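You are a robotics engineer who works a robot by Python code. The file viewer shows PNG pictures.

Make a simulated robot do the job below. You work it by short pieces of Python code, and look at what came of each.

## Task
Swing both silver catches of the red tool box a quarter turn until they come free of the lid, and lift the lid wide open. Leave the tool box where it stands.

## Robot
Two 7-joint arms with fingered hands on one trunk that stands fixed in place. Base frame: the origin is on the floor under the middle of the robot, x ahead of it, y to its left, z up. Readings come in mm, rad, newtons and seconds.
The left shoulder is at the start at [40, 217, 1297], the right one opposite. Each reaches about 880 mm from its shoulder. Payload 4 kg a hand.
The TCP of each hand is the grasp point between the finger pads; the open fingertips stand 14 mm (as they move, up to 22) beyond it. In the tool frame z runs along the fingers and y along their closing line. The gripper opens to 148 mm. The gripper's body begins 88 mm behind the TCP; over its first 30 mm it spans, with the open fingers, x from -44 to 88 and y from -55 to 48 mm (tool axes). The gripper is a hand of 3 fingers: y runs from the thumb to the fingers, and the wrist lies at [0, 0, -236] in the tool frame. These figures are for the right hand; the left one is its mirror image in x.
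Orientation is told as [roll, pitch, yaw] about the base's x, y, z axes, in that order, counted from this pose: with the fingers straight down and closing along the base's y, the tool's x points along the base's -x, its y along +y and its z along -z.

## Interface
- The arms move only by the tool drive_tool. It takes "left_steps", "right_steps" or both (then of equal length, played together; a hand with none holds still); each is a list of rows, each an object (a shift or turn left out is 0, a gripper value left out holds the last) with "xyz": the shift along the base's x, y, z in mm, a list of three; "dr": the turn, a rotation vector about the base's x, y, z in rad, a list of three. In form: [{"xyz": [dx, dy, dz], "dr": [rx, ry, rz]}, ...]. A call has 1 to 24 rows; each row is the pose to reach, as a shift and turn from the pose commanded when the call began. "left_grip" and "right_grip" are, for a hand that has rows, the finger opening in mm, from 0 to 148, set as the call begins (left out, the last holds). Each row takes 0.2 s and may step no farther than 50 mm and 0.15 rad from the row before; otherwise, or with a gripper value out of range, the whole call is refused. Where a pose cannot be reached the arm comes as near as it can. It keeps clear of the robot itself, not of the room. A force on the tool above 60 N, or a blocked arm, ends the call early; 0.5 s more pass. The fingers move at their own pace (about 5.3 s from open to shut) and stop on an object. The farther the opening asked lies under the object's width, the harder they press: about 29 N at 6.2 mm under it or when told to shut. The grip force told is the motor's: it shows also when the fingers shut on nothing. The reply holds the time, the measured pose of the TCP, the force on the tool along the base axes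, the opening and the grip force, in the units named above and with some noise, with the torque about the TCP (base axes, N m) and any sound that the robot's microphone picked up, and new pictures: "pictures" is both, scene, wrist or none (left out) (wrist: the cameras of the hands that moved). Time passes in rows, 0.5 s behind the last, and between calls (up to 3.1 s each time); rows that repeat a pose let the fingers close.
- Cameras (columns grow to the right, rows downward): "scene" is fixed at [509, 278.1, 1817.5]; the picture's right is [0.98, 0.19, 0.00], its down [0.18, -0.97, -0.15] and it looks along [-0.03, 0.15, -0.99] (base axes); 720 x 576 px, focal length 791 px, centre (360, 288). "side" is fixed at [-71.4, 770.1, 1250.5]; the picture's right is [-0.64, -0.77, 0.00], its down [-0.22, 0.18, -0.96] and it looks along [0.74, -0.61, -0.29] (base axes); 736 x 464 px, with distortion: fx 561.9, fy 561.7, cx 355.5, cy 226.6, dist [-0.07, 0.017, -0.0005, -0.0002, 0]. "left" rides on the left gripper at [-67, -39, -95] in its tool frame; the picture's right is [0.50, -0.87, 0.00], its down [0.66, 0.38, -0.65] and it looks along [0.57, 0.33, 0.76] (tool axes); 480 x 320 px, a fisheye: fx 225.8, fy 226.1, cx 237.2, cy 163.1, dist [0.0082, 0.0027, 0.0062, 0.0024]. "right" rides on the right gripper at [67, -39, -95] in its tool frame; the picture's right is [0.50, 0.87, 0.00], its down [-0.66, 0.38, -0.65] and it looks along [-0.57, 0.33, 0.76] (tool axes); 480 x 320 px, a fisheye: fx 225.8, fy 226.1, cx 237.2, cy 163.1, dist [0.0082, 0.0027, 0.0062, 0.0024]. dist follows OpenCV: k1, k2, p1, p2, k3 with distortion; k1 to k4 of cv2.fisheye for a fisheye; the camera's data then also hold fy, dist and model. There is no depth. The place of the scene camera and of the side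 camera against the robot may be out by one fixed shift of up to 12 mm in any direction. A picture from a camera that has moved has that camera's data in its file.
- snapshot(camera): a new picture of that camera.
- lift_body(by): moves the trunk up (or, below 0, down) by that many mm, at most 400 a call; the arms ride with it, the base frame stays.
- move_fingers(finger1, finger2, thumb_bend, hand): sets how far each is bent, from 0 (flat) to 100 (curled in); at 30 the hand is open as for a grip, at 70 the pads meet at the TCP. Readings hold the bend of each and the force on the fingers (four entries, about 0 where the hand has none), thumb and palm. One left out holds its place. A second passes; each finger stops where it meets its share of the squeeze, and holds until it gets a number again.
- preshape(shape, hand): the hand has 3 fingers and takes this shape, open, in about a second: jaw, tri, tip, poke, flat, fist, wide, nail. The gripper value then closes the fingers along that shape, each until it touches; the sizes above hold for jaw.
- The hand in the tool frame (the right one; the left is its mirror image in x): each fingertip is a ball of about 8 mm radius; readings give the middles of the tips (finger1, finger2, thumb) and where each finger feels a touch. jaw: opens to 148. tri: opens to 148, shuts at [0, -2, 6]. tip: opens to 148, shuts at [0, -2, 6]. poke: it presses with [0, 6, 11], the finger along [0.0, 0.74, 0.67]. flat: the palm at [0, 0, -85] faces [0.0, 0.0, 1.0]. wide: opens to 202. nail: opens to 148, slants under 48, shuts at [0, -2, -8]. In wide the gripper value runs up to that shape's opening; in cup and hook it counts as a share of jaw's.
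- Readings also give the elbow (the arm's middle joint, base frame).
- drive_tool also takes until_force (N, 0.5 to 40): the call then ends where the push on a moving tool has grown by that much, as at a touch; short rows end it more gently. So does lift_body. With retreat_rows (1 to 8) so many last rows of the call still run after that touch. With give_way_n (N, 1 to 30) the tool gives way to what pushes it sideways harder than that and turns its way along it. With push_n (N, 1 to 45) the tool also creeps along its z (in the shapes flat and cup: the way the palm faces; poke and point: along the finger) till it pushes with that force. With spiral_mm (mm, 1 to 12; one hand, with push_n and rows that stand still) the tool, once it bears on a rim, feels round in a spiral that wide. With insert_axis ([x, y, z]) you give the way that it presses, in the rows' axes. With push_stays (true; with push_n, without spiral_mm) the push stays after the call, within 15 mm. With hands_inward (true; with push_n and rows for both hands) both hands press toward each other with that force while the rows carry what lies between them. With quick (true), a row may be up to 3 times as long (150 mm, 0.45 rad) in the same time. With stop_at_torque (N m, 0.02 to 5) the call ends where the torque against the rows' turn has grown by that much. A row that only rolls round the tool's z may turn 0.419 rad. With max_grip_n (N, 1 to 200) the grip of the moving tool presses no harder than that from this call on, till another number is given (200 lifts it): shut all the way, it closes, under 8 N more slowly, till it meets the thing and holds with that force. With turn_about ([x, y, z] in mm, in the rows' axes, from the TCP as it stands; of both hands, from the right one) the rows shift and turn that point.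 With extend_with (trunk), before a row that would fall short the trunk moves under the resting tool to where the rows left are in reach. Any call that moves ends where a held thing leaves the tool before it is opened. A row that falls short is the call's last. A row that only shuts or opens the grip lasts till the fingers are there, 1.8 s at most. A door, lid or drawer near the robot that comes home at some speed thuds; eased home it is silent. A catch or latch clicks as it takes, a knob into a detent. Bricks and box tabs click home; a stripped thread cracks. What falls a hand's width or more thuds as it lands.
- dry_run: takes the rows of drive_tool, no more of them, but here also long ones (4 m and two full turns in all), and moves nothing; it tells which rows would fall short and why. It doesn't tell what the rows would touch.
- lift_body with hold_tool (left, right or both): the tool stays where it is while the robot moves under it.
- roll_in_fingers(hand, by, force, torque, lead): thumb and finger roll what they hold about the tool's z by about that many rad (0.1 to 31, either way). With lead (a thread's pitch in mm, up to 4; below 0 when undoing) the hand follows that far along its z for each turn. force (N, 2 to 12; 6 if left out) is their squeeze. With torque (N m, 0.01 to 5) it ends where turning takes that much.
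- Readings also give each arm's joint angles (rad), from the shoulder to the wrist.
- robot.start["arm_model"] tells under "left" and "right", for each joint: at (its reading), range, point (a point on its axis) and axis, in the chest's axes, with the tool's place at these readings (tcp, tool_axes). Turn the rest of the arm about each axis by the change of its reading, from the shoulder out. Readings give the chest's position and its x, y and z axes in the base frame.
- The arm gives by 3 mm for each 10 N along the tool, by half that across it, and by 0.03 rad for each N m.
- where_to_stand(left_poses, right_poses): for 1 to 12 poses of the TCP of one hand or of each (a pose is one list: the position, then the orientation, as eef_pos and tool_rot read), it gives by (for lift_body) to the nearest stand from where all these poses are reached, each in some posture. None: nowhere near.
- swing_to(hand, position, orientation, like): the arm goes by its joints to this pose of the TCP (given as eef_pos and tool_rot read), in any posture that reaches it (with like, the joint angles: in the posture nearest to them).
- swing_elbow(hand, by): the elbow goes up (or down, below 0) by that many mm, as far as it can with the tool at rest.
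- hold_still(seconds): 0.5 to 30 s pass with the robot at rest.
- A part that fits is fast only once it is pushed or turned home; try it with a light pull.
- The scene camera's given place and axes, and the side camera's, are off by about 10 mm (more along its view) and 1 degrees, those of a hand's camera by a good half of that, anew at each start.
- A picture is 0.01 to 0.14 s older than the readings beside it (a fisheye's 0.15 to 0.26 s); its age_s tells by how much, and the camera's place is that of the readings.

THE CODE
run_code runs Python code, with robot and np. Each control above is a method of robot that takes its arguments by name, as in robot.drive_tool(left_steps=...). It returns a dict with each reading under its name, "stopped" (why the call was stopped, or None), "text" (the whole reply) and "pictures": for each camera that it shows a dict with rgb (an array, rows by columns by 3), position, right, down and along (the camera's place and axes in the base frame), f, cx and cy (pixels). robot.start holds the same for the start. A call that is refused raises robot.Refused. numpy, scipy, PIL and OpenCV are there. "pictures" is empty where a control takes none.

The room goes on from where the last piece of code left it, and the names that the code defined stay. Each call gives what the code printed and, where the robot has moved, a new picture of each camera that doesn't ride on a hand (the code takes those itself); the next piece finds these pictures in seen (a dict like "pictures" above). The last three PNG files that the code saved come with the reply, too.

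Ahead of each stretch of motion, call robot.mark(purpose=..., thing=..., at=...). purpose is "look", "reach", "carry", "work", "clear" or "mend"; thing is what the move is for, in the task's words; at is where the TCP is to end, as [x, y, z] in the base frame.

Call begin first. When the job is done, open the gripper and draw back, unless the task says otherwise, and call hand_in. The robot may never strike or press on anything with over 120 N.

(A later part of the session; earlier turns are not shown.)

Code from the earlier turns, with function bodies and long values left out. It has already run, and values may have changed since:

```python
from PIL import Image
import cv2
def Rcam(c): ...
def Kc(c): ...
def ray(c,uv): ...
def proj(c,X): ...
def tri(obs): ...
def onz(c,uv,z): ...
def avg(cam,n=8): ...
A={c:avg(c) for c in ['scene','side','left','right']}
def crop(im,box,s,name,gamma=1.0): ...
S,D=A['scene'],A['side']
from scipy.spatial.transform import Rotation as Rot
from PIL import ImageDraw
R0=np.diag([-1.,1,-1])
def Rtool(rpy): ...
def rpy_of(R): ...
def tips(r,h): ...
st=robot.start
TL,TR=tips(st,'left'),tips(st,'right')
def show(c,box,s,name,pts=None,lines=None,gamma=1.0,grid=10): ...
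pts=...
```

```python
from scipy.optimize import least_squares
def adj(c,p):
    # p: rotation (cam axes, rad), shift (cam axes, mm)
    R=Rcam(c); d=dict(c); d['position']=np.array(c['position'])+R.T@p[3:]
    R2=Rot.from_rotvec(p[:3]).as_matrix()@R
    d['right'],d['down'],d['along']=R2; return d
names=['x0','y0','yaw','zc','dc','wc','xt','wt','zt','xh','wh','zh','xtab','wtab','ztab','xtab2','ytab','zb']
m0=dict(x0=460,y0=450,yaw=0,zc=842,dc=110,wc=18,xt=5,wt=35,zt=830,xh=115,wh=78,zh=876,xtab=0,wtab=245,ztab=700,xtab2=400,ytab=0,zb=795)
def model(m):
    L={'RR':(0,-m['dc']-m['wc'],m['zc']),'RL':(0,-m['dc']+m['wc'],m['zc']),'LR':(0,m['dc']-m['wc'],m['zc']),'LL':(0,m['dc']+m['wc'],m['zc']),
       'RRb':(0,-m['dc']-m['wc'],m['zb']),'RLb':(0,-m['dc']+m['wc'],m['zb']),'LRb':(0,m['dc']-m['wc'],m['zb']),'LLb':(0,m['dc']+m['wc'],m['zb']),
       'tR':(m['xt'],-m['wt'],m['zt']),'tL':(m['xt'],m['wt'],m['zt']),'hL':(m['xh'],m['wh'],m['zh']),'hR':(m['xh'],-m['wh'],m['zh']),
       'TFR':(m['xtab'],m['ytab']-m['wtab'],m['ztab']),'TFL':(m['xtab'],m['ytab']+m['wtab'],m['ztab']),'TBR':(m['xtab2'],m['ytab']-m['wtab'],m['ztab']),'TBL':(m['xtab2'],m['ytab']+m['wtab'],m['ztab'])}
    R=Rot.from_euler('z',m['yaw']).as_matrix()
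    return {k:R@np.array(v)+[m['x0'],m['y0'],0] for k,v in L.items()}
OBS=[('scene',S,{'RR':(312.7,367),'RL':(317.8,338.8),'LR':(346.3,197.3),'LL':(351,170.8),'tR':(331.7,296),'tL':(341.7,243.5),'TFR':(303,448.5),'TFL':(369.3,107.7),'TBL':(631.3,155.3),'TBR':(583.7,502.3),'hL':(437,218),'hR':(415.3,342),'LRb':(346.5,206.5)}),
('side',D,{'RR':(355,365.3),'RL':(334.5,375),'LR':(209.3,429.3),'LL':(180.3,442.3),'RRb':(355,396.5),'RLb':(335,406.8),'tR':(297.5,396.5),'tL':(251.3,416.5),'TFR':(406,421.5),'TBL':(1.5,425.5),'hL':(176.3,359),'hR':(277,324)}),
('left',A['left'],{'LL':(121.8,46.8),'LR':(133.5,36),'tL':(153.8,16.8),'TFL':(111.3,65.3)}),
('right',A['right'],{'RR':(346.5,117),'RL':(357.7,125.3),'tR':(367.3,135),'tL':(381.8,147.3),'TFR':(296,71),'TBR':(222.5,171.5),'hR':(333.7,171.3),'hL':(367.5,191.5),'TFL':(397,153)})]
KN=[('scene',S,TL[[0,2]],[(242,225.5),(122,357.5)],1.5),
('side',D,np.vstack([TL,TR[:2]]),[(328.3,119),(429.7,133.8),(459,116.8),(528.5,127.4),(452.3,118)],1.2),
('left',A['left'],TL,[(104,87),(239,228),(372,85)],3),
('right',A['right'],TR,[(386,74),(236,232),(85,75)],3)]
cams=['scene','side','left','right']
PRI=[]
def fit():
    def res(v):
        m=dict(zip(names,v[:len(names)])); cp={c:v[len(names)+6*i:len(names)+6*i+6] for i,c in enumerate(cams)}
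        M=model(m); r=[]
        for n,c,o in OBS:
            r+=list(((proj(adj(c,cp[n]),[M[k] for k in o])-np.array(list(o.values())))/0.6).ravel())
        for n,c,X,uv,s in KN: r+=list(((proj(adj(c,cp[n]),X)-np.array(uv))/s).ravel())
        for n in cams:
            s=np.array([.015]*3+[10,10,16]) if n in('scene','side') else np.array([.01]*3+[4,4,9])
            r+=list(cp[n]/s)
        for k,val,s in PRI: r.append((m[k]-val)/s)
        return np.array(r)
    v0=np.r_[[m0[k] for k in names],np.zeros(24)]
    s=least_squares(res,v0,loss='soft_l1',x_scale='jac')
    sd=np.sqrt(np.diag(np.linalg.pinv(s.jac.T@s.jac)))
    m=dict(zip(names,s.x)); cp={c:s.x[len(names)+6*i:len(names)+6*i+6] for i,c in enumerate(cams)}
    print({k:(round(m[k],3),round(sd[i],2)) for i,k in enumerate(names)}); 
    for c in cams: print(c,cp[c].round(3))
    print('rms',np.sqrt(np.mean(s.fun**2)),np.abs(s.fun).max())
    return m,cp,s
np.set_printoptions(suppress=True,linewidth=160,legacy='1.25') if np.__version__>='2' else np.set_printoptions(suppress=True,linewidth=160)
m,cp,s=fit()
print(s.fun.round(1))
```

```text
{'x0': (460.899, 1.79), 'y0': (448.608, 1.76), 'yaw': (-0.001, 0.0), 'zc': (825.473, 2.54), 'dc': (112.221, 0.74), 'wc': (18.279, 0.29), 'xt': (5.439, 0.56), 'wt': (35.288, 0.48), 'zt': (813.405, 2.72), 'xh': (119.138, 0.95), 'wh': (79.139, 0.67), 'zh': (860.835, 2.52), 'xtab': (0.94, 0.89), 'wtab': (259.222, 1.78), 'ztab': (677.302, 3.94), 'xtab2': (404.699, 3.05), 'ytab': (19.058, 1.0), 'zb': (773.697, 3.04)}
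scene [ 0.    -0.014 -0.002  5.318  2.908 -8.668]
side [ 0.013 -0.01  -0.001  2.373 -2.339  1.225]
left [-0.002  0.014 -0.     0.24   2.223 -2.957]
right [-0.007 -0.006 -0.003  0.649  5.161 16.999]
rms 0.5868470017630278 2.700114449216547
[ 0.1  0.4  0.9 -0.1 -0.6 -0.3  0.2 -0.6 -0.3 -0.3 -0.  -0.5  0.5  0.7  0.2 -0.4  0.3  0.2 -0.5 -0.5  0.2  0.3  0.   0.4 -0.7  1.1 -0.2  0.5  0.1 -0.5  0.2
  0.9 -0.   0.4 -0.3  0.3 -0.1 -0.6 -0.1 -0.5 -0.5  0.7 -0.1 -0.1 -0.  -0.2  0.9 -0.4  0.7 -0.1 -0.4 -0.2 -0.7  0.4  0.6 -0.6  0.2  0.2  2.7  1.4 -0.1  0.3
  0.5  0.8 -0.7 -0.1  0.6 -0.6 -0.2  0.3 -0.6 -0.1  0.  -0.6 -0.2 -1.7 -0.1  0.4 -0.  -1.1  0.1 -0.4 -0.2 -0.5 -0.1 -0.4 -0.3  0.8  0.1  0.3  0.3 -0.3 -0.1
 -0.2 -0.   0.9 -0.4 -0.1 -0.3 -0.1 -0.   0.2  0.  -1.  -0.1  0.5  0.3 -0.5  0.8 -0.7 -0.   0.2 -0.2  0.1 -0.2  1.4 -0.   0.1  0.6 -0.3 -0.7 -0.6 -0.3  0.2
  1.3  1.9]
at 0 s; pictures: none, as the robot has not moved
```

```python
S2,D2=adj(S,cp['scene']),adj(D,cp['side'])
def onp(c,uv,ax,val):
    o,d=ray(c,uv);return (o+d*(val-o[ax])/d[ax]).round(1)
yR=m['y0']-m['dc']; yL=m['y0']+m['dc']
print('hinge pin end',[onp(D2,(326.2,403.3),1,yR+w) for w in(18,20,22,24)])
print('plate foot inner',onp(D2,(330.5,403),1,yR+18))
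print('plate top inner',onp(D2,(333.3,374),1,yR+18))
print('hook inner top',onp(D2,(328.5,376),1,yR+18))
print('lug inner top',onp(D2,(326.3,378),1,yR+20), 'lug inner bottom',onp(D2,(326.5,384),1,yR+20))
print('tab inner top',onp(D2,(247,412.3),1,m['y0']+35),'tab outer bottom',onp(D2,(251.7,422.3),1,m['y0']+35))
print('lid front edge',onp(S2,(338.5,297),2,810),onp(S2,(347.5,244),2,810), onp(S2,(327,341),2,820))
print('lid back',onp(S2,(530.3,152),2,850),onp(S2,(483.5,446),2,850),'lid sides',onp(S2,(450,128.5),2,850),onp(S2,(400,442),2,850))
for xf in (478,480): print('seam',onp(D2,(230,427.5),0,xf),onp(D2,(310,391.5),0,xf),onp(D2,(365,365.5),0,xf),'bottom',onp(D2,(350,440),0,xf))
print('handle top',onp(D2,(225,331),0,580),onp(D2,(225,336),0,580))
R2=adj(A['right'],cp['right'])
print('conveyor box',tri([(D2,(300,238)),(R2,(145,247))]), tri([(D2,(309,220)),(R2,(135,216))]))
show(D2,(165,415,235,464),16,'c1.png',gamma=0.5,grid=5)
show(D2,(318,358,368,412),18,'c2.png',gamma=0.45,grid=5)
show(S2,(335,162,375,222),16,'c3.png',gamma=0.8,grid=5)
```

```text
hinge pin end [array([481.6, 354.4, 767.6]), array([478.9, 356.4, 769.9]), array([476.2, 358.4, 772.3]), array([473.6, 360.4, 774.6])]
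plate foot inner [471.4 354.4 773.6]
plate top inner [464.  354.4 824.9]
hook inner top [475.1 354.4 816.3]
lug inner top [477.6 356.4 812.6] lug inner bottom [477.4 356.4 802.9]
tab inner top [476.7 483.6 814.5] tab outer bottom [466.1 483.6 805.4]
lid front edge [475.4 413.9 810. ] [473.9 484.9 810. ] [471.9 354.3 820. ]
lid back [684.  638.8 850. ] [683.8 261.5 850. ] lid sides [577.3 650.5 850. ] [583.3 247.8 850. ]
seam [478.  508.1 802.2] [478.  384.6 802.4] [478.  283.9 804.2] bottom [478.  313.  684.4]
seam [480.  507.1 800.6] [480.  383.2 800.7] [480.  282.1 802.5] bottom [480.  311.3 682.3]
handle top [580.  454.9 877.9] [580.  455.5 870.3]
conveyor box (array([1027.3,   42.5,  872.6]), [63.4, 63.4]) (array([1033.7,  -12.3,  845.2]), [2.0, 2.0])
at 0 s; pictures: c1.png, c2.png, c3.png
```

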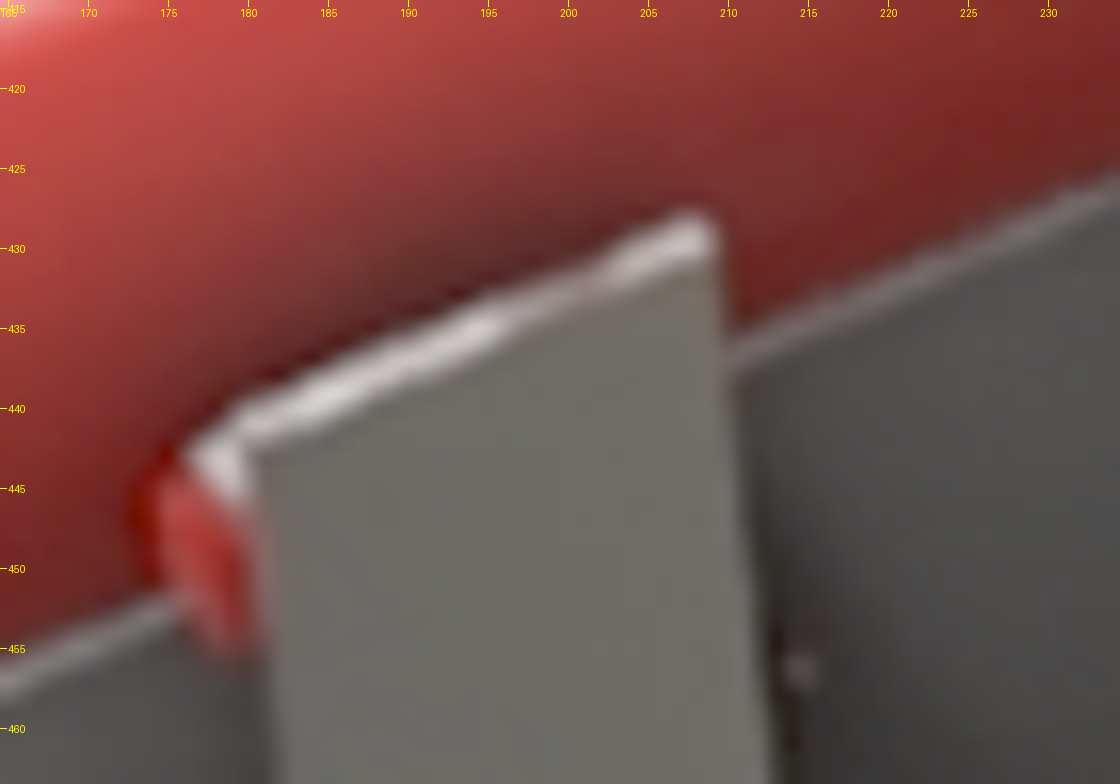

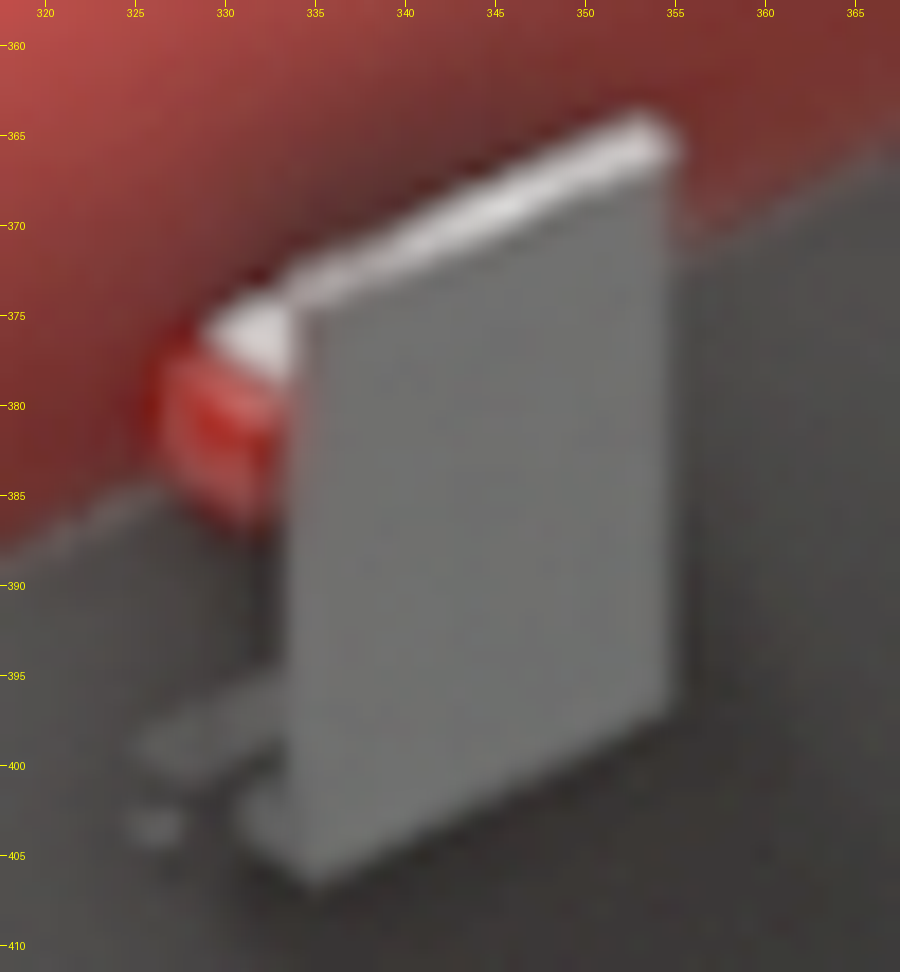

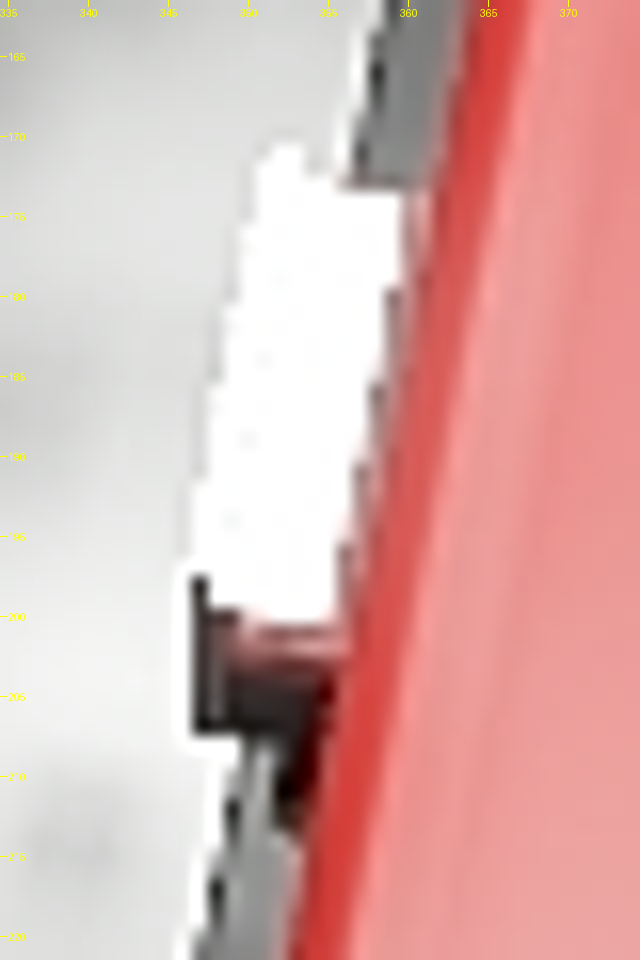

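```python
show(D2,(310,0,480,150),7,'c1.png',TL,gamma=0.7)
def Rhand(phi,spin,yaw=0):
    # phi: pitch below horizontal (deg), spin about own axis (as yaw when pointing down)
    return Rot.from_euler('z',yaw,degrees=True).as_matrix()@Rot.from_euler('y',-(90-phi),degrees=True).as_matrix()@Rot.from_euler('z',spin,degrees=True).as_matrix()@R0
cmd={'p':np.array(st['left_eef_pos'],float),'R':R0.copy()}
def rows_of(poses):
    return [{'xyz':[float(v) for v in p-cmd['p']],'dr':[float(v) for v in Rot.from_matrix(R@cmd['R'].T).as_rotvec()]} for p,R in poses]
F1=np.array([-71,41,6.])
Rc=Rhand(65,-30)
def at(pt,R,off): return (np.array(pt,float)-R@off,R)
H=np.array([684,803.])
def lidpt(th,a,b,y=440):
    t=np.radians(th); return np.array([H[0]-a*np.cos(t)+b*np.sin(t),y,H[1]+a*np.sin(t)+b*np.cos(t)])
TH=np.array([0,-50,6.])
poses=[at((468,yR,860),Rc,F1),at((468,yR,830),Rc,F1),at((421,yR,774),Rc,F1),at((440,yR+80,870),Rc,F1),at((468,yL,860),Rc,F1),at((468,yL,830),Rc,F1),at((421,yL,774),Rc,F1),
 at((400,yL-30,850),Rc,F1),at((430,440,795),Rhand(15,-90),TH),at((467,440,795),Rhand(15,-90),TH)]
for th,ph in[(20,18),(40,25),(60,35),(80,45),(95,52),(105,55),(115,55)]:
    poses.append((lidpt(th,195,27),Rhand(ph,-90)))
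r=robot.dry_run(left_steps=rows_of(poses)); print(r['text'])
for th,ph in[(95,50),(95,60),(105,45),(105,55),(105,60),(115,35),(115,45),(115,50)]:
    p=lidpt(th,195,27);R=Rhand(ph,-90)
    print(th,ph,robot.where_to_stand(left_poses=[list(map(float,np.r_[p,rpy_of(R)]))])['text'])
```

```text
left hand would fall short: row 1, 2, 3, 4, 5, 6, 7, 8, 9, 10, 11, 12, 13, 14, 15, 16, 17 (row 1: joint 1, 5 at its end (1 is at the shoulder); short by 88.0 mm and 0.175 rad; no clear posture reaches the last pose from here; with extend_with the robot looks for a place from which the rows are in reach)
left fingertips at the last pose, as now bent (base frame): [[826.0, 367.0, 987.0], [827.0, 509.0, 987.0], [726.0, 439.0, 917.0]]
95 50 by: -100.0
95 60 by: -100.0
105 45 by: -100.0
105 55 by: None
105 60 by: None
115 35 by: -200.0
115 45 by: None
115 50 by: None
at 0 s; pictures: scene, side, c1.png
```

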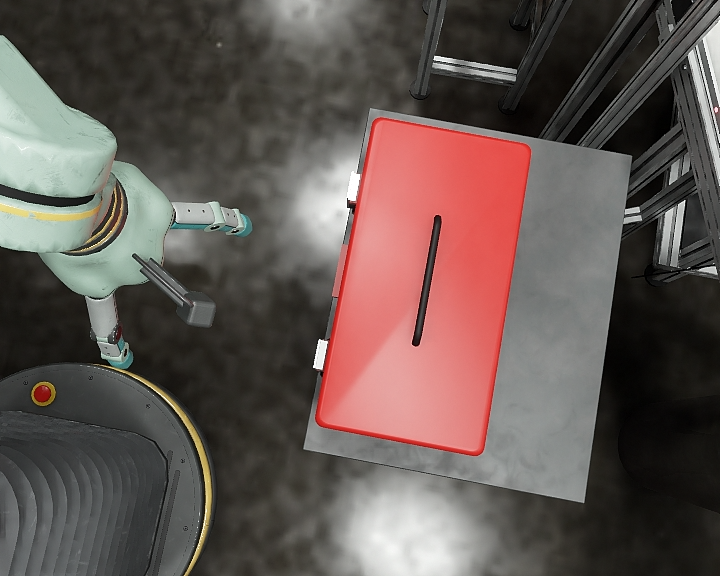

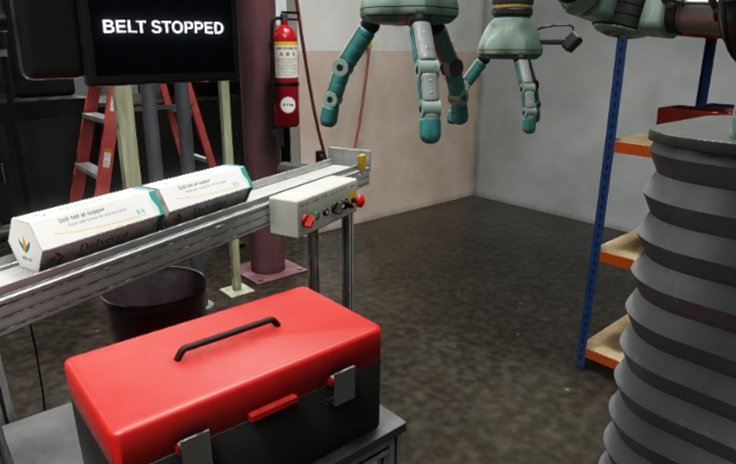

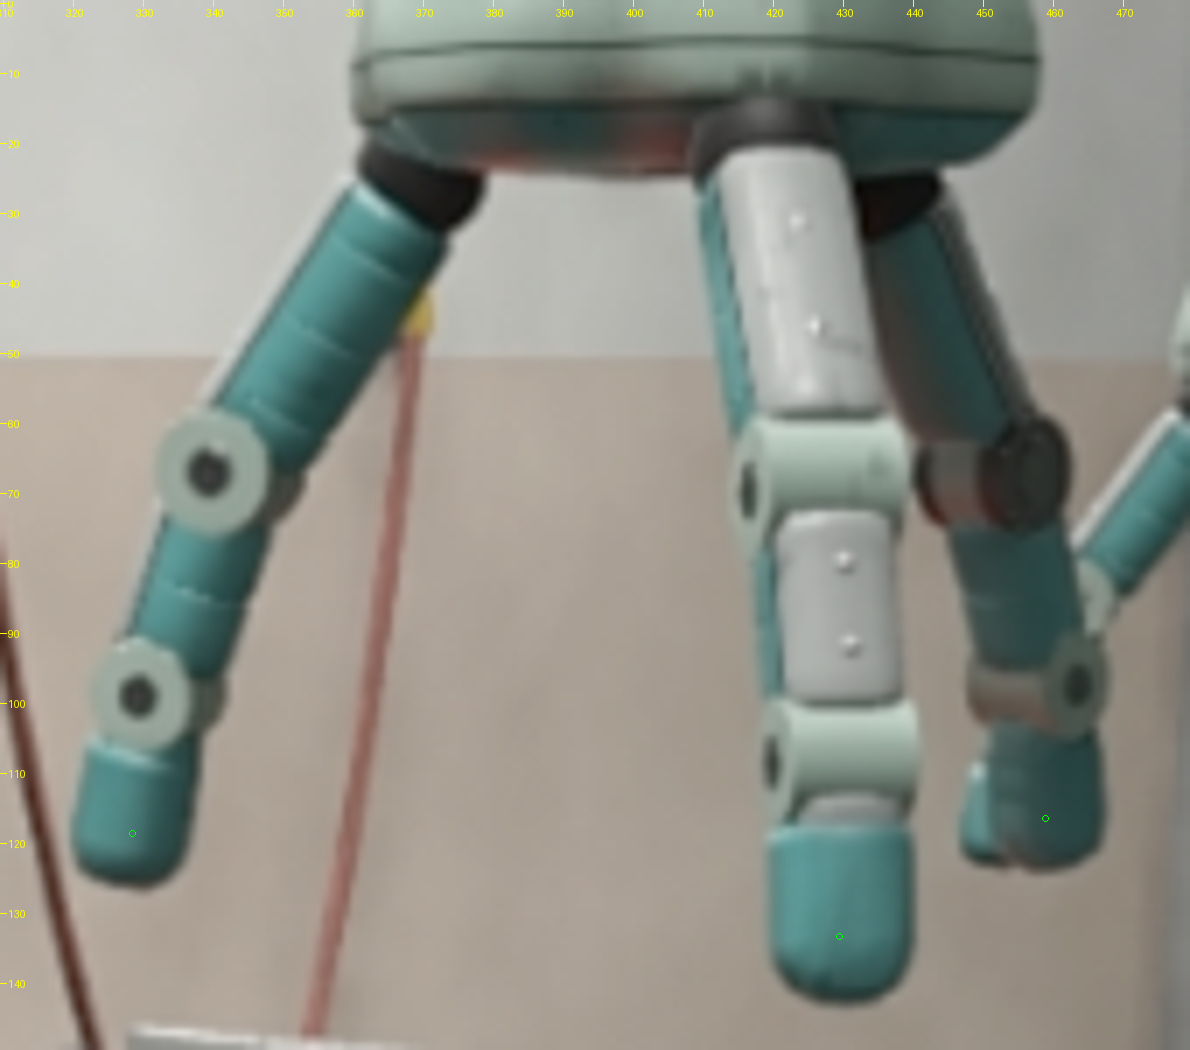

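```python
AM=st['arm_model']['left']; q0=np.array(AM['at']); rng=np.array(AM['range'])
CP=np.array(st['chest position']); CA=np.array(st['chest axes']).T
def fk(q,dz=0,full=False):
    R=np.eye(3);t=np.zeros(3);js=[]
    for i in range(7):
        p=np.array(AM['point'][i]);a=np.array(AM['axis'][i]);a=a/np.linalg.norm(a)
        js.append(R@p+t)
        Ri=cv2.Rodrigues(a*(q[i]-q0[i]))[0]; t=t+R@(p-Ri@p); R=R@Ri
    p=CA@(R@np.array(AM['tcp'])+t)+CP+[0,0,dz]; Rt=CA@R@np.array(AM['tool_axes']).T
    if full: return p,Rt,np.array(js)@CA.T+CP+[0,0,dz]
    return p,Rt
print(fk(q0,full=True))
mid=rng.mean(1);half=(rng[:,1]-rng[:,0])/2
def ik(p,R,qs,dz=0,wq=0.3,wm=0.3):
    def f(q):
        pp,RR=fk(q,dz); return np.r_[pp-p,200*cv2.Rodrigues(RR@R.T)[0].ravel(),wq*(q-qs),wm*((q-mid)/half)**3]
    s=least_squares(f,np.clip(qs,rng[:,0]+.06,rng[:,1]-.06),bounds=(rng[:,0]+.05,rng[:,1]-.05),max_nfev=80)
    return s.x,np.linalg.norm(s.fun[:6])
rs=np.random.RandomState(0);sols=[]
for i in range(25):
    qs=rs.uniform(rng[:,0],rng[:,1]) if i else q0
    q,e=ik(*poses[0],qs,dz=-100,wq=0.02,wm=1)
    if e<1 and not any(np.abs(q-x).max()<.4 for x in sols): sols.append(q); print(q.round(2),fk(q,-100,True)[2][3].round(),np.abs(q-q0).sum().round(2))
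# finger joints
u=np.array([0.866,0.5,0]);n=np.array([-0.5,0.866,0]);c0=np.array(st['left_eef_pos'])
for uv,off in[((329,99),10),((339,67),11),((370,23),0)]:
    o,d=ray(D2,uv);X=o+d*((c0+n*off-o)@n)/(d@n);print('joint r,z',((X-c0)@u).round(1),(c0[2]-X[2]).round(1))
```

```text
(array([ 324.2086 ,  362.8249 , 1190.37372]), array([[-1.00002812,  0.00101102,  0.0036    ],
       [ 0.00098742,  1.00000493,  0.0012    ],
       [-0.0036017 ,  0.0011962 , -1.00003305]]), array([[  40.60456,  146.20204, 1296.02148],
       [  40.60494,  216.40221, 1296.00214],
       [  49.3508 ,  304.5122 , 1360.52024],
       [  99.92612,  506.86958, 1511.38667],
       [ 185.25962,  472.23983, 1493.62097],
       [ 323.40426,  362.52559, 1426.08137],
       [ 323.59526,  362.53209, 1371.07968]]))
[0.09 0.19 0.35 2.34 2.21 2.81 2.81] [102. 294. 843.] 11.69
[ 0.01  0.54  0.1   2.34  2.81  2.36 -2.66] [ 74. 405. 884.] 8.56
[ 1.72 -0.22  2.42  2.34 -0.27 -1.43 -0.97] [ 401.  157. 1229.] 11.0
[ 1.7  -0.24  2.39  2.34  2.03  1.46  1.38] [ 400.  149. 1221.] 12.81
[ 0.12  1.05 -0.4   2.34  1.24 -1.76  2.43] [  91.  528. 1010.] 11.72
joint r,z 77.5 -15.1
joint r,z 66.0 -46.8
joint r,z 37.6 -88.6
at 0 s; pictures: none, as the robot has not moved
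```

```python
def ik_sw(p,R,sw,flip,dz=0):
    W=p-236*R[:,2];Sh=np.array([40.6,216.4,1296+dz]);ax=(W-Sh);L=np.linalg.norm(ax);ax/=L
    dn=np.array([0,0,-1.]);dn-=ax*(dn@ax);dn/=np.linalg.norm(dn);side=np.cross(ax,dn)
    a,b=366.5,285.;x=min((a*a-b*b+L*L)/(2*L),a);h=np.sqrt(a*a-x*x)
    E=Sh+ax*x+h*(dn*np.cos(np.radians(sw))+side*np.sin(np.radians(sw)))
    def f(q):
        pp,RR,js=fk(q,dz,True); return np.r_[pp-p,200*cv2.Rodrigues(RR@R.T)[0].ravel(),0.02*(js[3]-E)]
    for t in range(12):
        qs=np.array([.5,.7,0,1.5,rs.uniform(-3,3),flip*1.2,rs.uniform(-3,3)])
        s=least_squares(f,qs,method='lm',max_nfev=600);q=(s.x+np.pi)%(2*np.pi)-np.pi
        if np.linalg.norm(s.fun)<1.5 and q[5]*flip>0 and q[3]>0 and abs(q[1])<1.571: return q,E
    return np.full(7,np.nan),E
for dz in (0,):
  for nm,spin,off in[('f1',-30,F1),('th',90,np.array([0,-82,6.]))]:
    for sw in(45,70,90,110):
      for flip in(1,-1):
        q,E=ik_sw(*at((468,yR,860),Rhand(65,spin),off),sw,flip,dz)
        print(dz,nm,sw,flip,q.round(2),E.round(),'ok' if np.all((q>rng[:,0])&(q<rng[:,1])) else '--')
for nm,ps,dz in[('lid0',poses[9],-100),('lid60',poses[12],-100),('lid100',(lidpt(100,195,27),Rhand(45,-90)),-100)]:
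    for sw in(20,45,70,90):
      for flip in(1,-1):
        q,E=ik_sw(*ps,sw,flip,dz)
        print(dz,nm,sw,flip,q.round(2),E.round(),'ok' if np.all((q>rng[:,0])&(q<rng[:,1])) else '--')
```

```text
0 f1 45 1 [-0.13  0.57 -0.05  2.12  3.04  1.76 -2.31] [ 23. 412. 986.] --
0 f1 45 -1 [-0.13  0.57 -0.05  2.12  0.98 -1.76  1.91] [ 23. 412. 986.] ok
0 f1 70 1 [-0.04  0.89 -0.41  2.12 -3.09  1.51 -1.83] [  54.  494. 1057.] --
0 f1 70 -1 [-0.04  0.89 -0.41  2.12  0.93 -1.51  2.19] [  54.  494. 1057.] ok
0 f1 90 1 [ 0.25  1.1  -0.88  2.12 -3.03  1.31 -1.44] [ 101.  534. 1123.] --
0 f1 90 -1 [ 0.25  1.1  -0.88  2.12  0.85 -1.31  2.43] [ 101.  534. 1123.] ok
0 f1 110 1 [ 0.86  1.18 -1.67  2.12 -3.04  1.13 -1.04] [ 162.  545. 1189.] --
0 f1 110 -1 [ 0.86  1.18 -1.67  2.12  0.72 -1.13  2.72] [ 162.  545. 1189.] ok
0 th 45 1 [-0.13  0.57 -0.05  2.12  3.04  1.76 -0.22] [ 23. 412. 986.] --
0 th 45 -1 [-0.13  0.57 -0.05  2.12  0.98 -1.76 -2.28] [ 23. 412. 986.] ok
0 th 70 1 [-0.04  0.89 -0.41  2.12 -3.09  1.51  0.26] [  54.  494. 1057.] --
0 th 70 -1 [-0.04  0.89 -0.41  2.12  0.93 -1.51 -2.  ] [  54.  494. 1057.] ok
0 th 90 1 [ 0.25  1.1  -0.88  2.12 -3.03  1.31  0.65] [ 101.  534. 1123.] --
0 th 90 -1 [ 0.25  1.1  -0.88  2.12  0.85 -1.31 -1.76] [ 101.  534. 1123.] ok
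0 th 110 1 [ 0.86  1.18 -1.67  2.12 -3.04  1.13  1.06] [ 162.  545. 1189.] --
0 th 110 -1 [ 0.86  1.18 -1.67  2.12  0.72 -1.13 -1.47] [ 162.  545. 1189.] ok
-100 lid0 20 1 [-0.15  0.2   0.6   1.94 -2.4   0.9   2.21] [  6. 302. 841.] ok
-100 lid0 20 -1 [-0.15  0.2   0.6   1.94  1.22 -0.9  -0.46] [  6. 302. 841.] ok
-100 lid0 45 1 [-0.3   0.48  0.34  1.94 -2.47  0.53  2.75] [-34. 391. 882.] ok
-100 lid0 45 -1 [-0.3   0.48  0.34  1.94  0.94 -0.53 -0.13] [-34. 391. 882.] ok
-100 lid0 70 1 [-0.38  0.78  0.08  1.94  3.04  0.32 -2.42] [-34. 475. 947.] --
-100 lid0 70 -1 [-0.38  0.78  0.08  1.94  0.06 -0.32  0.88] [-34. 475. 947.] ok
-100 lid0 90 1 [-0.36  1.03 -0.18  1.94  2.29  0.47 -1.56] [  -5.  527. 1007.] ok
-100 lid0 90 -1 [-0.36  1.03 -0.18  1.94 -0.61 -0.47  1.82] [  -5.  527. 1007.] ok
-100 lid60 20 1 [ 0.48  0.54  0.23  1.83 -3.09  1.72  2.56] [206. 408. 931.] --
-100 lid60 20 -1 [ 0.48  0.54  0.23  1.83  1.11 -1.72  0.48] [206. 408. 931.] ok
-100 lid60 45 1 [ 0.45  0.84 -0.07  1.83 -2.83  1.42  3.  ] [170. 486. 985.] ok
-100 lid60 45 -1 [ 0.45  0.84 -0.07  1.83  1.12 -1.42  0.67] [170. 486. 985.] ok
-100 lid60 70 1 [ 0.61  1.12 -0.52  1.83 -2.67  1.1  -2.86] [ 155.  541. 1069.] ok
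-100 lid60 70 -1 [ 0.61  1.12 -0.52  1.83  1.07 -1.1   0.88] [ 155.  541. 1069.] ok
-100 lid60 90 1 [ 1.13  1.28 -1.27  1.83 -2.63  0.85 -2.48] [ 159.  560. 1148.] ok
-100 lid60 90 -1 [ 1.13  1.28 -1.27  1.83  0.95 -0.85  1.11] [ 159.  560. 1148.] ok
-100 lid100 20 1 [ 0.99  0.49 -0.1   1.09 -3.08  1.56  2.54] [ 324.  388. 1039.] --
-100 lid100 20 -1 [ 0.99  0.49 -0.1   1.09  0.98 -1.56  0.31] [ 324.  388. 1039.] ok
-100 lid100 45 1 [ 1.07  0.68 -0.53  1.09 -2.72  1.36  2.82] [ 306.  437. 1072.] ok
-100 lid100 45 -1 [ 1.07  0.68 -0.53  1.09  1.19 -1.36  0.45] [ 306.  437. 1072.] ok
-100 lid100 70 1 [ 1.25  0.82 -1.05  1.09 -2.36  1.11  3.08] [ 296.  469. 1124.] --
-100 lid100 70 -1 [ 1.25  0.82 -1.05  1.09  1.38 -1.11  0.53] [ 296.  469. 1124.] ok
-100 lid100 90 1 [ 1.48  0.86 -1.53  1.09 -2.08  0.88 -3.04] [ 296.  479. 1174.] --
-100 lid100 90 -1 [ 1.48  0.86 -1.53  1.09  1.53 -0.88  0.57] [ 296.  479. 1174.] ok
at 0 s; pictures: none, as the robot has not moved
```

```python
pre=at((450,yR,940),Rhand(65,-30),F1)
for sw in (55,70,85):
    q1,E=ik_sw(*pre,sw,-1,0);print(sw,q1.round(2))
    for s_ in np.linspace(0,1,9):
        p,R,js=fk(q0+(q1-q0)*s_,0,True);print('  ',p.round(),R[:,2].round(2),(p+R@F1).round(),js[3].round())
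```

```text
55 [-0.09  0.77 -0.07  2.35  1.25 -1.98  2.26]
   [ 324.  363. 1190.] [ 0.  0. -1.] [ 395.  404. 1185.] [ 100.  507. 1511.]
   [ 356.  277. 1187.] [ 0.17 -0.48 -0.86] [ 405.  336. 1157.] [  92.  542. 1456.]
   [ 404.  230. 1230.] [ 0.4  -0.76 -0.51] [ 421.  276. 1163.] [  83.  567. 1395.]
   [ 460.  247. 1273.] [ 0.66 -0.73 -0.15] [ 447.  244. 1192.] [  75.  580. 1330.]
   [ 505.  312. 1270.] [ 0.89 -0.46  0.02] [ 483.  253. 1216.] [  67.  581. 1265.]
   [ 522.  380. 1203.] [ 0.99 -0.13 -0.08] [ 518.  298. 1203.] [  60.  569. 1200.]
   [ 501.  411. 1094.] [ 0.92  0.07 -0.38] [ 529.  346. 1135.] [  55.  547. 1138.]
   [445. 390. 986.] [ 0.71  0.09 -0.7 ] [ 505.  361. 1034.] [  50.  513. 1081.]
   [373. 336. 911.] [ 0.42 -0.   -0.91] [450. 336. 940.] [  46.  469. 1031.]
70 [-0.04  0.98 -0.28  2.35  1.18 -1.77  2.37]
   [ 324.  363. 1190.] [ 0.  0. -1.] [ 395.  404. 1185.] [ 100.  507. 1511.]
   [ 350.  285. 1182.] [ 0.14 -0.45 -0.88] [ 396.  346. 1152.] [  91.  538. 1464.]
   [ 393.  238. 1212.] [ 0.35 -0.73 -0.59] [ 403.  287. 1147.] [  84.  561. 1412.]
   [ 446.  243. 1245.] [ 0.6  -0.75 -0.27] [ 423.  244. 1166.] [  77.  576. 1356.]
   [ 493.  292. 1243.] [ 0.83 -0.55 -0.1 ] [ 459.  238. 1191.] [  71.  582. 1299.]
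   [ 515.  351. 1187.] [ 0.95 -0.26 -0.16] [ 499.  270. 1186.] [  67.  578. 1242.]
   [ 499.  384. 1090.] [ 0.91 -0.04 -0.41] [ 521.  317. 1131.] [  64.  565. 1186.]
   [447. 377. 988.] [ 0.72  0.03 -0.7 ] [ 505.  344. 1036.] [  62.  544. 1133.]
   [373. 336. 911.] [ 0.42 -0.   -0.91] [450. 336. 940.] [  62.  514. 1083.]
85 [ 0.15  1.16 -0.6   2.35  1.09 -1.57  2.49]
   [ 324.  363. 1190.] [ 0.  0. -1.] [ 395.  404. 1185.] [ 100.  507. 1511.]
   [ 343.  295. 1178.] [ 0.12 -0.41 -0.9 ] [ 387.  359. 1149.] [  88.  535. 1471.]
   [ 381.  251. 1198.] [ 0.31 -0.69 -0.66] [ 384.  304. 1135.] [  79.  556. 1427.]
   [ 430.  249. 1221.] [ 0.55 -0.74 -0.38] [ 398.  255. 1146.] [  73.  571. 1381.]
   [ 476.  285. 1216.] [ 0.77 -0.59 -0.22] [ 432.  235. 1167.] [  70.  580. 1332.]
   [ 500.  333. 1167.] [ 0.9  -0.35 -0.25] [ 477.  254. 1169.] [  70.  581. 1282.]
   [ 491.  365. 1082.] [ 0.88 -0.14 -0.45] [ 508.  296. 1123.] [  73.  576. 1233.]
   [445. 364. 987.] [ 0.71 -0.03 -0.71] [ 501.  329. 1036.] [  80.  564. 1186.]
   [373. 336. 911.] [ 0.42 -0.   -0.91] [450. 336. 940.] [  89.  545. 1141.]
at 0 s; pictures: none, as the robot has not moved
```

```python
pre=at((452,yR,910),Rc,F1)
q1,E=ik_sw(*pre,70,-1,0);print(q1)
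fl=lambda v:[float(x) for x in v]
robot.mark(purpose='reach',thing='right silver catch of the red tool box',at=fl(at((466,yR,833),Rc,F1)[0]))
r=robot.swing_to(hand='left',position=fl(pre[0]),orientation=fl(rpy_of(pre[1])),like=fl(q1))
print(r['text']); cmd={'p':pre[0].copy(),'R':pre[1].copy()}
T=tips(r,'left');print(T, pre[0])
B={c:avg(c,4) for c in ['scene','side','left']}; T1=T.copy()
M=model(m)
def wire():
    M=model(m);return [(M[a],M[b]) for a,b in[('RR','RL'),('RR','RRb'),('RL','RLb'),('RRb','RLb'),('LR','LL'),('LR','LRb'),('LL','LLb'),('LRb','LLb'),('tR','tL'),('TFR','TFL')]]
show(adj(B['left'],cp['left']),(0,0,480,320),3,'c1.png',T,wire(),grid=20,gamma=.7)
show(adj(B['side'],cp['side']),(280,240,540,464),5,'c2.png',T,gamma=.7)
show(adj(B['scene'],cp['scene']),(150,230,390,450),5,'c3.png',T)
```

```text
[-0.06642893  0.93776804 -0.30742687  2.28256581  1.07254883 -1.67678292  2.29173429]
Traceback (most recent call last):
  File "code11", line 6, in <module>
    r=robot.swing_to(hand='left',position=fl(pre[0]),orientation=fl(rpy_of(pre[1])),like=fl(q1))
Refused: it found no way there; nothing moved
at 0 s; pictures: scene, side
```

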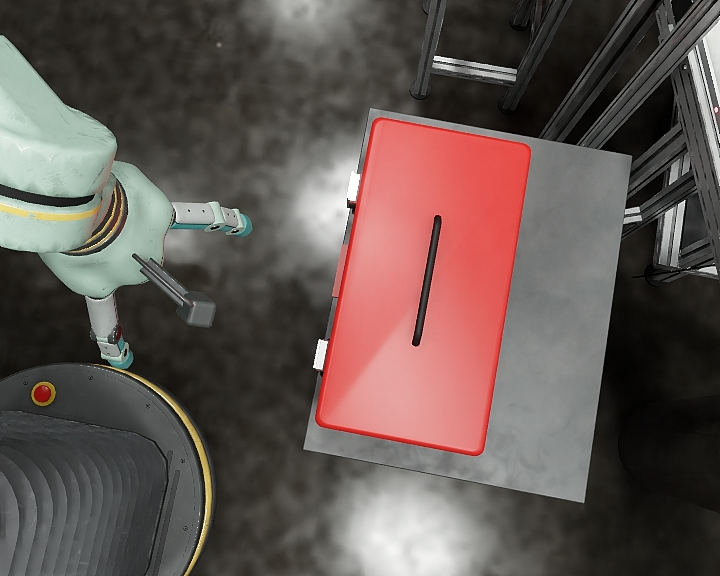

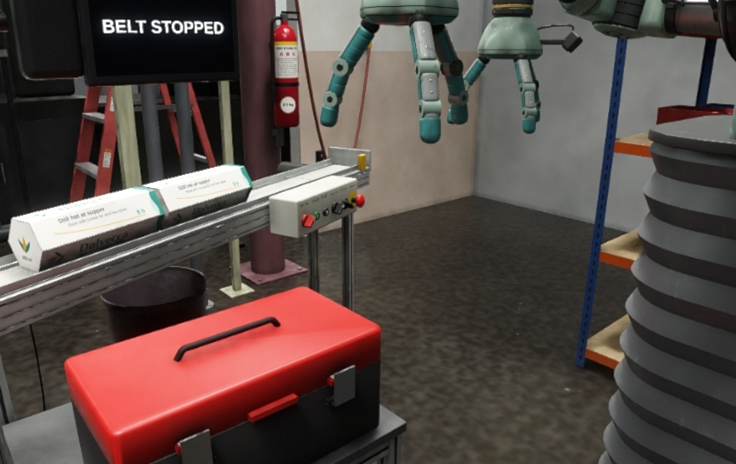

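```python
def dev(q1):
    a=fk(q0)[0];b=fk(q1)[0];d1=d2=0;dr=1e9
    for s_ in np.linspace(0,1,21):
        p=fk(q0+(q1-q0)*s_)[0];t=np.clip((p-a)@(b-a)/((b-a)@(b-a)),0,1)
        d1=max(d1,np.linalg.norm(p-a-t*(b-a)));d2=max(d2,np.linalg.norm(p-a-s_*(b-a)));dr=min(dr,np.linalg.norm(p-[452,21,1200]))
    return round(d1),round(d2),round(dr)
for y in (yR,yL):
  for ph in(65,75):
    for sw in(70,90,105,120):
        ps=at((452,y,910),Rhand(ph,-30),F1);q,E=ik_sw(*ps,sw,-1,0)
        if np.isnan(q[0]): continue
        print(round(y),ph,sw,q.round(2),dev(q))
```

```text
336 65 70 [-0.07  0.94 -0.31  2.28  1.07 -1.68  2.29] (189, 247, 224)
336 65 90 [ 0.22  1.17 -0.78  2.28  0.97 -1.44  2.5 ] (164, 208, 241)
336 65 105 [ 0.76  1.27 -1.45  2.28  0.86 -1.28  2.68] (136, 171, 271)
336 65 120 [ 1.38  1.21 -2.2   2.28  0.72 -1.14  2.91] (113, 133, 292)
336 75 70 [ 0.14  0.98 -0.42  2.24  1.39 -1.9   2.42] (206, 265, 231)
336 75 90 [ 0.51  1.2  -0.97  2.24  1.29 -1.57  2.51] (179, 226, 249)
336 75 105 [ 1.1   1.25 -1.69  2.24  1.19 -1.33  2.61] (151, 187, 276)
336 75 120 [ 1.61  1.16 -2.33  2.24  1.07 -1.11  2.74] (135, 153, 284)
561 65 70 [-0.35  0.97  0.35  1.75  1.42 -1.38  1.39] (279, 346, 242)
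561 65 90 [-0.49  1.19  0.21  1.75  1.41 -1.06  1.45] (243, 309, 241)
561 65 105 [-0.58  1.37  0.1   1.75  1.39 -0.82  1.5 ] (218, 283, 239)
561 65 120 [-0.61  1.54 -0.07  1.75  1.34 -0.57  1.58] (193, 256, 246)
561 75 70 [-0.21  1.05  0.24  1.72  1.56 -1.65  1.55] (302, 359, 248)
561 75 90 [-0.3   1.28  0.06  1.72  1.58 -1.31  1.55] (267, 320, 246)
561 75 105 [-0.24  1.45 -0.2   1.72  1.59 -1.05  1.55] (239, 290, 254)
561 75 120 [ 1.83  1.52 -2.45  1.72  1.61 -0.82  1.54] (178, 201, 338)
at 0 s; pictures: none, as the robot has not moved
```

```python
r=None
for sw in (88,97,105,115):
    q1,E=ik_sw(*pre,sw,-1,0)
    try:
        r=robot.swing_to(hand='left',position=fl(pre[0]),orientation=fl(rpy_of(pre[1])),like=fl(q1)); print(sw); break
    except robot.Refused as e: print(sw,e)
def wire():
    M=model(m);return [(M[a],M[b]) for a,b in[('RR','RL'),('RR','RRb'),('RL','RLb'),('RRb','RLb'),('LR','LL'),('LR','LRb'),('LL','LLb'),('LRb','LLb'),('tR','tL'),('TFR','TFL')]]
if r:
    print(r['text']); cmd={'p':pre[0].copy(),'R':pre[1].copy()}
    T=tips(r,'left');print(T, pre[0]); r1=r
    B={c:avg(c,4) for c in ['scene','side','left']}; T1=T.copy()
    show(adj(B['left'],cp['left']),(0,0,480,320),3,'c1.png',T,wire(),grid=20,gamma=.7)
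    show(adj(B['side'],cp['side']),(280,240,540,464),5,'c2.png',T,gamma=.7)
    show(adj(B['scene'],cp['scene']),(150,230,390,450),5,'c3.png',T)
```

```text
88
clock: 5.9
left_eef_pos: [374.0, 337.1, 881.1]
left_tool_rot: [0.226, -0.376, -0.566]
left_ft_force: [-0.4, -0.6, -1.0]
left_torque: [-0.01, -0.04, -0.01]
left_gripper_width: 148.0
left_finger_force: 0.1
left_shape: jaw
left_bend: [30.0, 30.0, 30.0]
left_finger forces: [0.0, 0.1, 0.1, 0.0, 0.0, 0.0]
left_fingertips: [[-71.8, 41.1, 5.9], [71.5, 41.5, 5.5], [0.8, -81.9, 5.9]]
left_joint angles: [0.14, 1.143, -0.675, 2.297, 0.976, -1.482, 2.477]
left_elbow: [83.6, 541.8, 1128.5]
right_eef_pos: [452.3, 21.5, 1153.3]
right_tool_rot: [-0.001, 0.002, 0.001]
right_ft_force: [-0.5, -0.7, 0.7]
right_torque: [0.0, 0.01, 0.01]
right_gripper_width: 148.0
right_finger_force: 0.1
right_shape: jaw
right_bend: [30.0, 30.0, 30.0]
right_finger forces: [0.0, 0.0, 0.1, 0.0, 0.1, 0.0]
right_fingertips: [[70.7, 41.3, 6.4], [-70.9, 40.4, 5.5], [-0.8, -82.0, 6.2]]
right_joint angles: [1.646, 0.169, -1.363, 1.669, -2.271, 2.232, 2.292]
right_elbow: [404.0, -253.4, 1331.3]
trunk travel left (down, up): [-466.0, 40.0]
chest position: [5.3, 2.1, 1295.3]
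chest axes: [[1.0, 0.0, -0.0037], [0.0, 1.0, -0.0017], [0.0037, 0.0017, 1.0]]
[[451.48579867 336.89193395 910.68323366]
 [338.99507043 408.71740718 858.50903069]
 [338.7482606  266.49879241 858.38779277]] [375.15810552 336.38026528 880.78830365]
at 6 s; pictures: scene, side, c1.png, c2.png, c3.png
```

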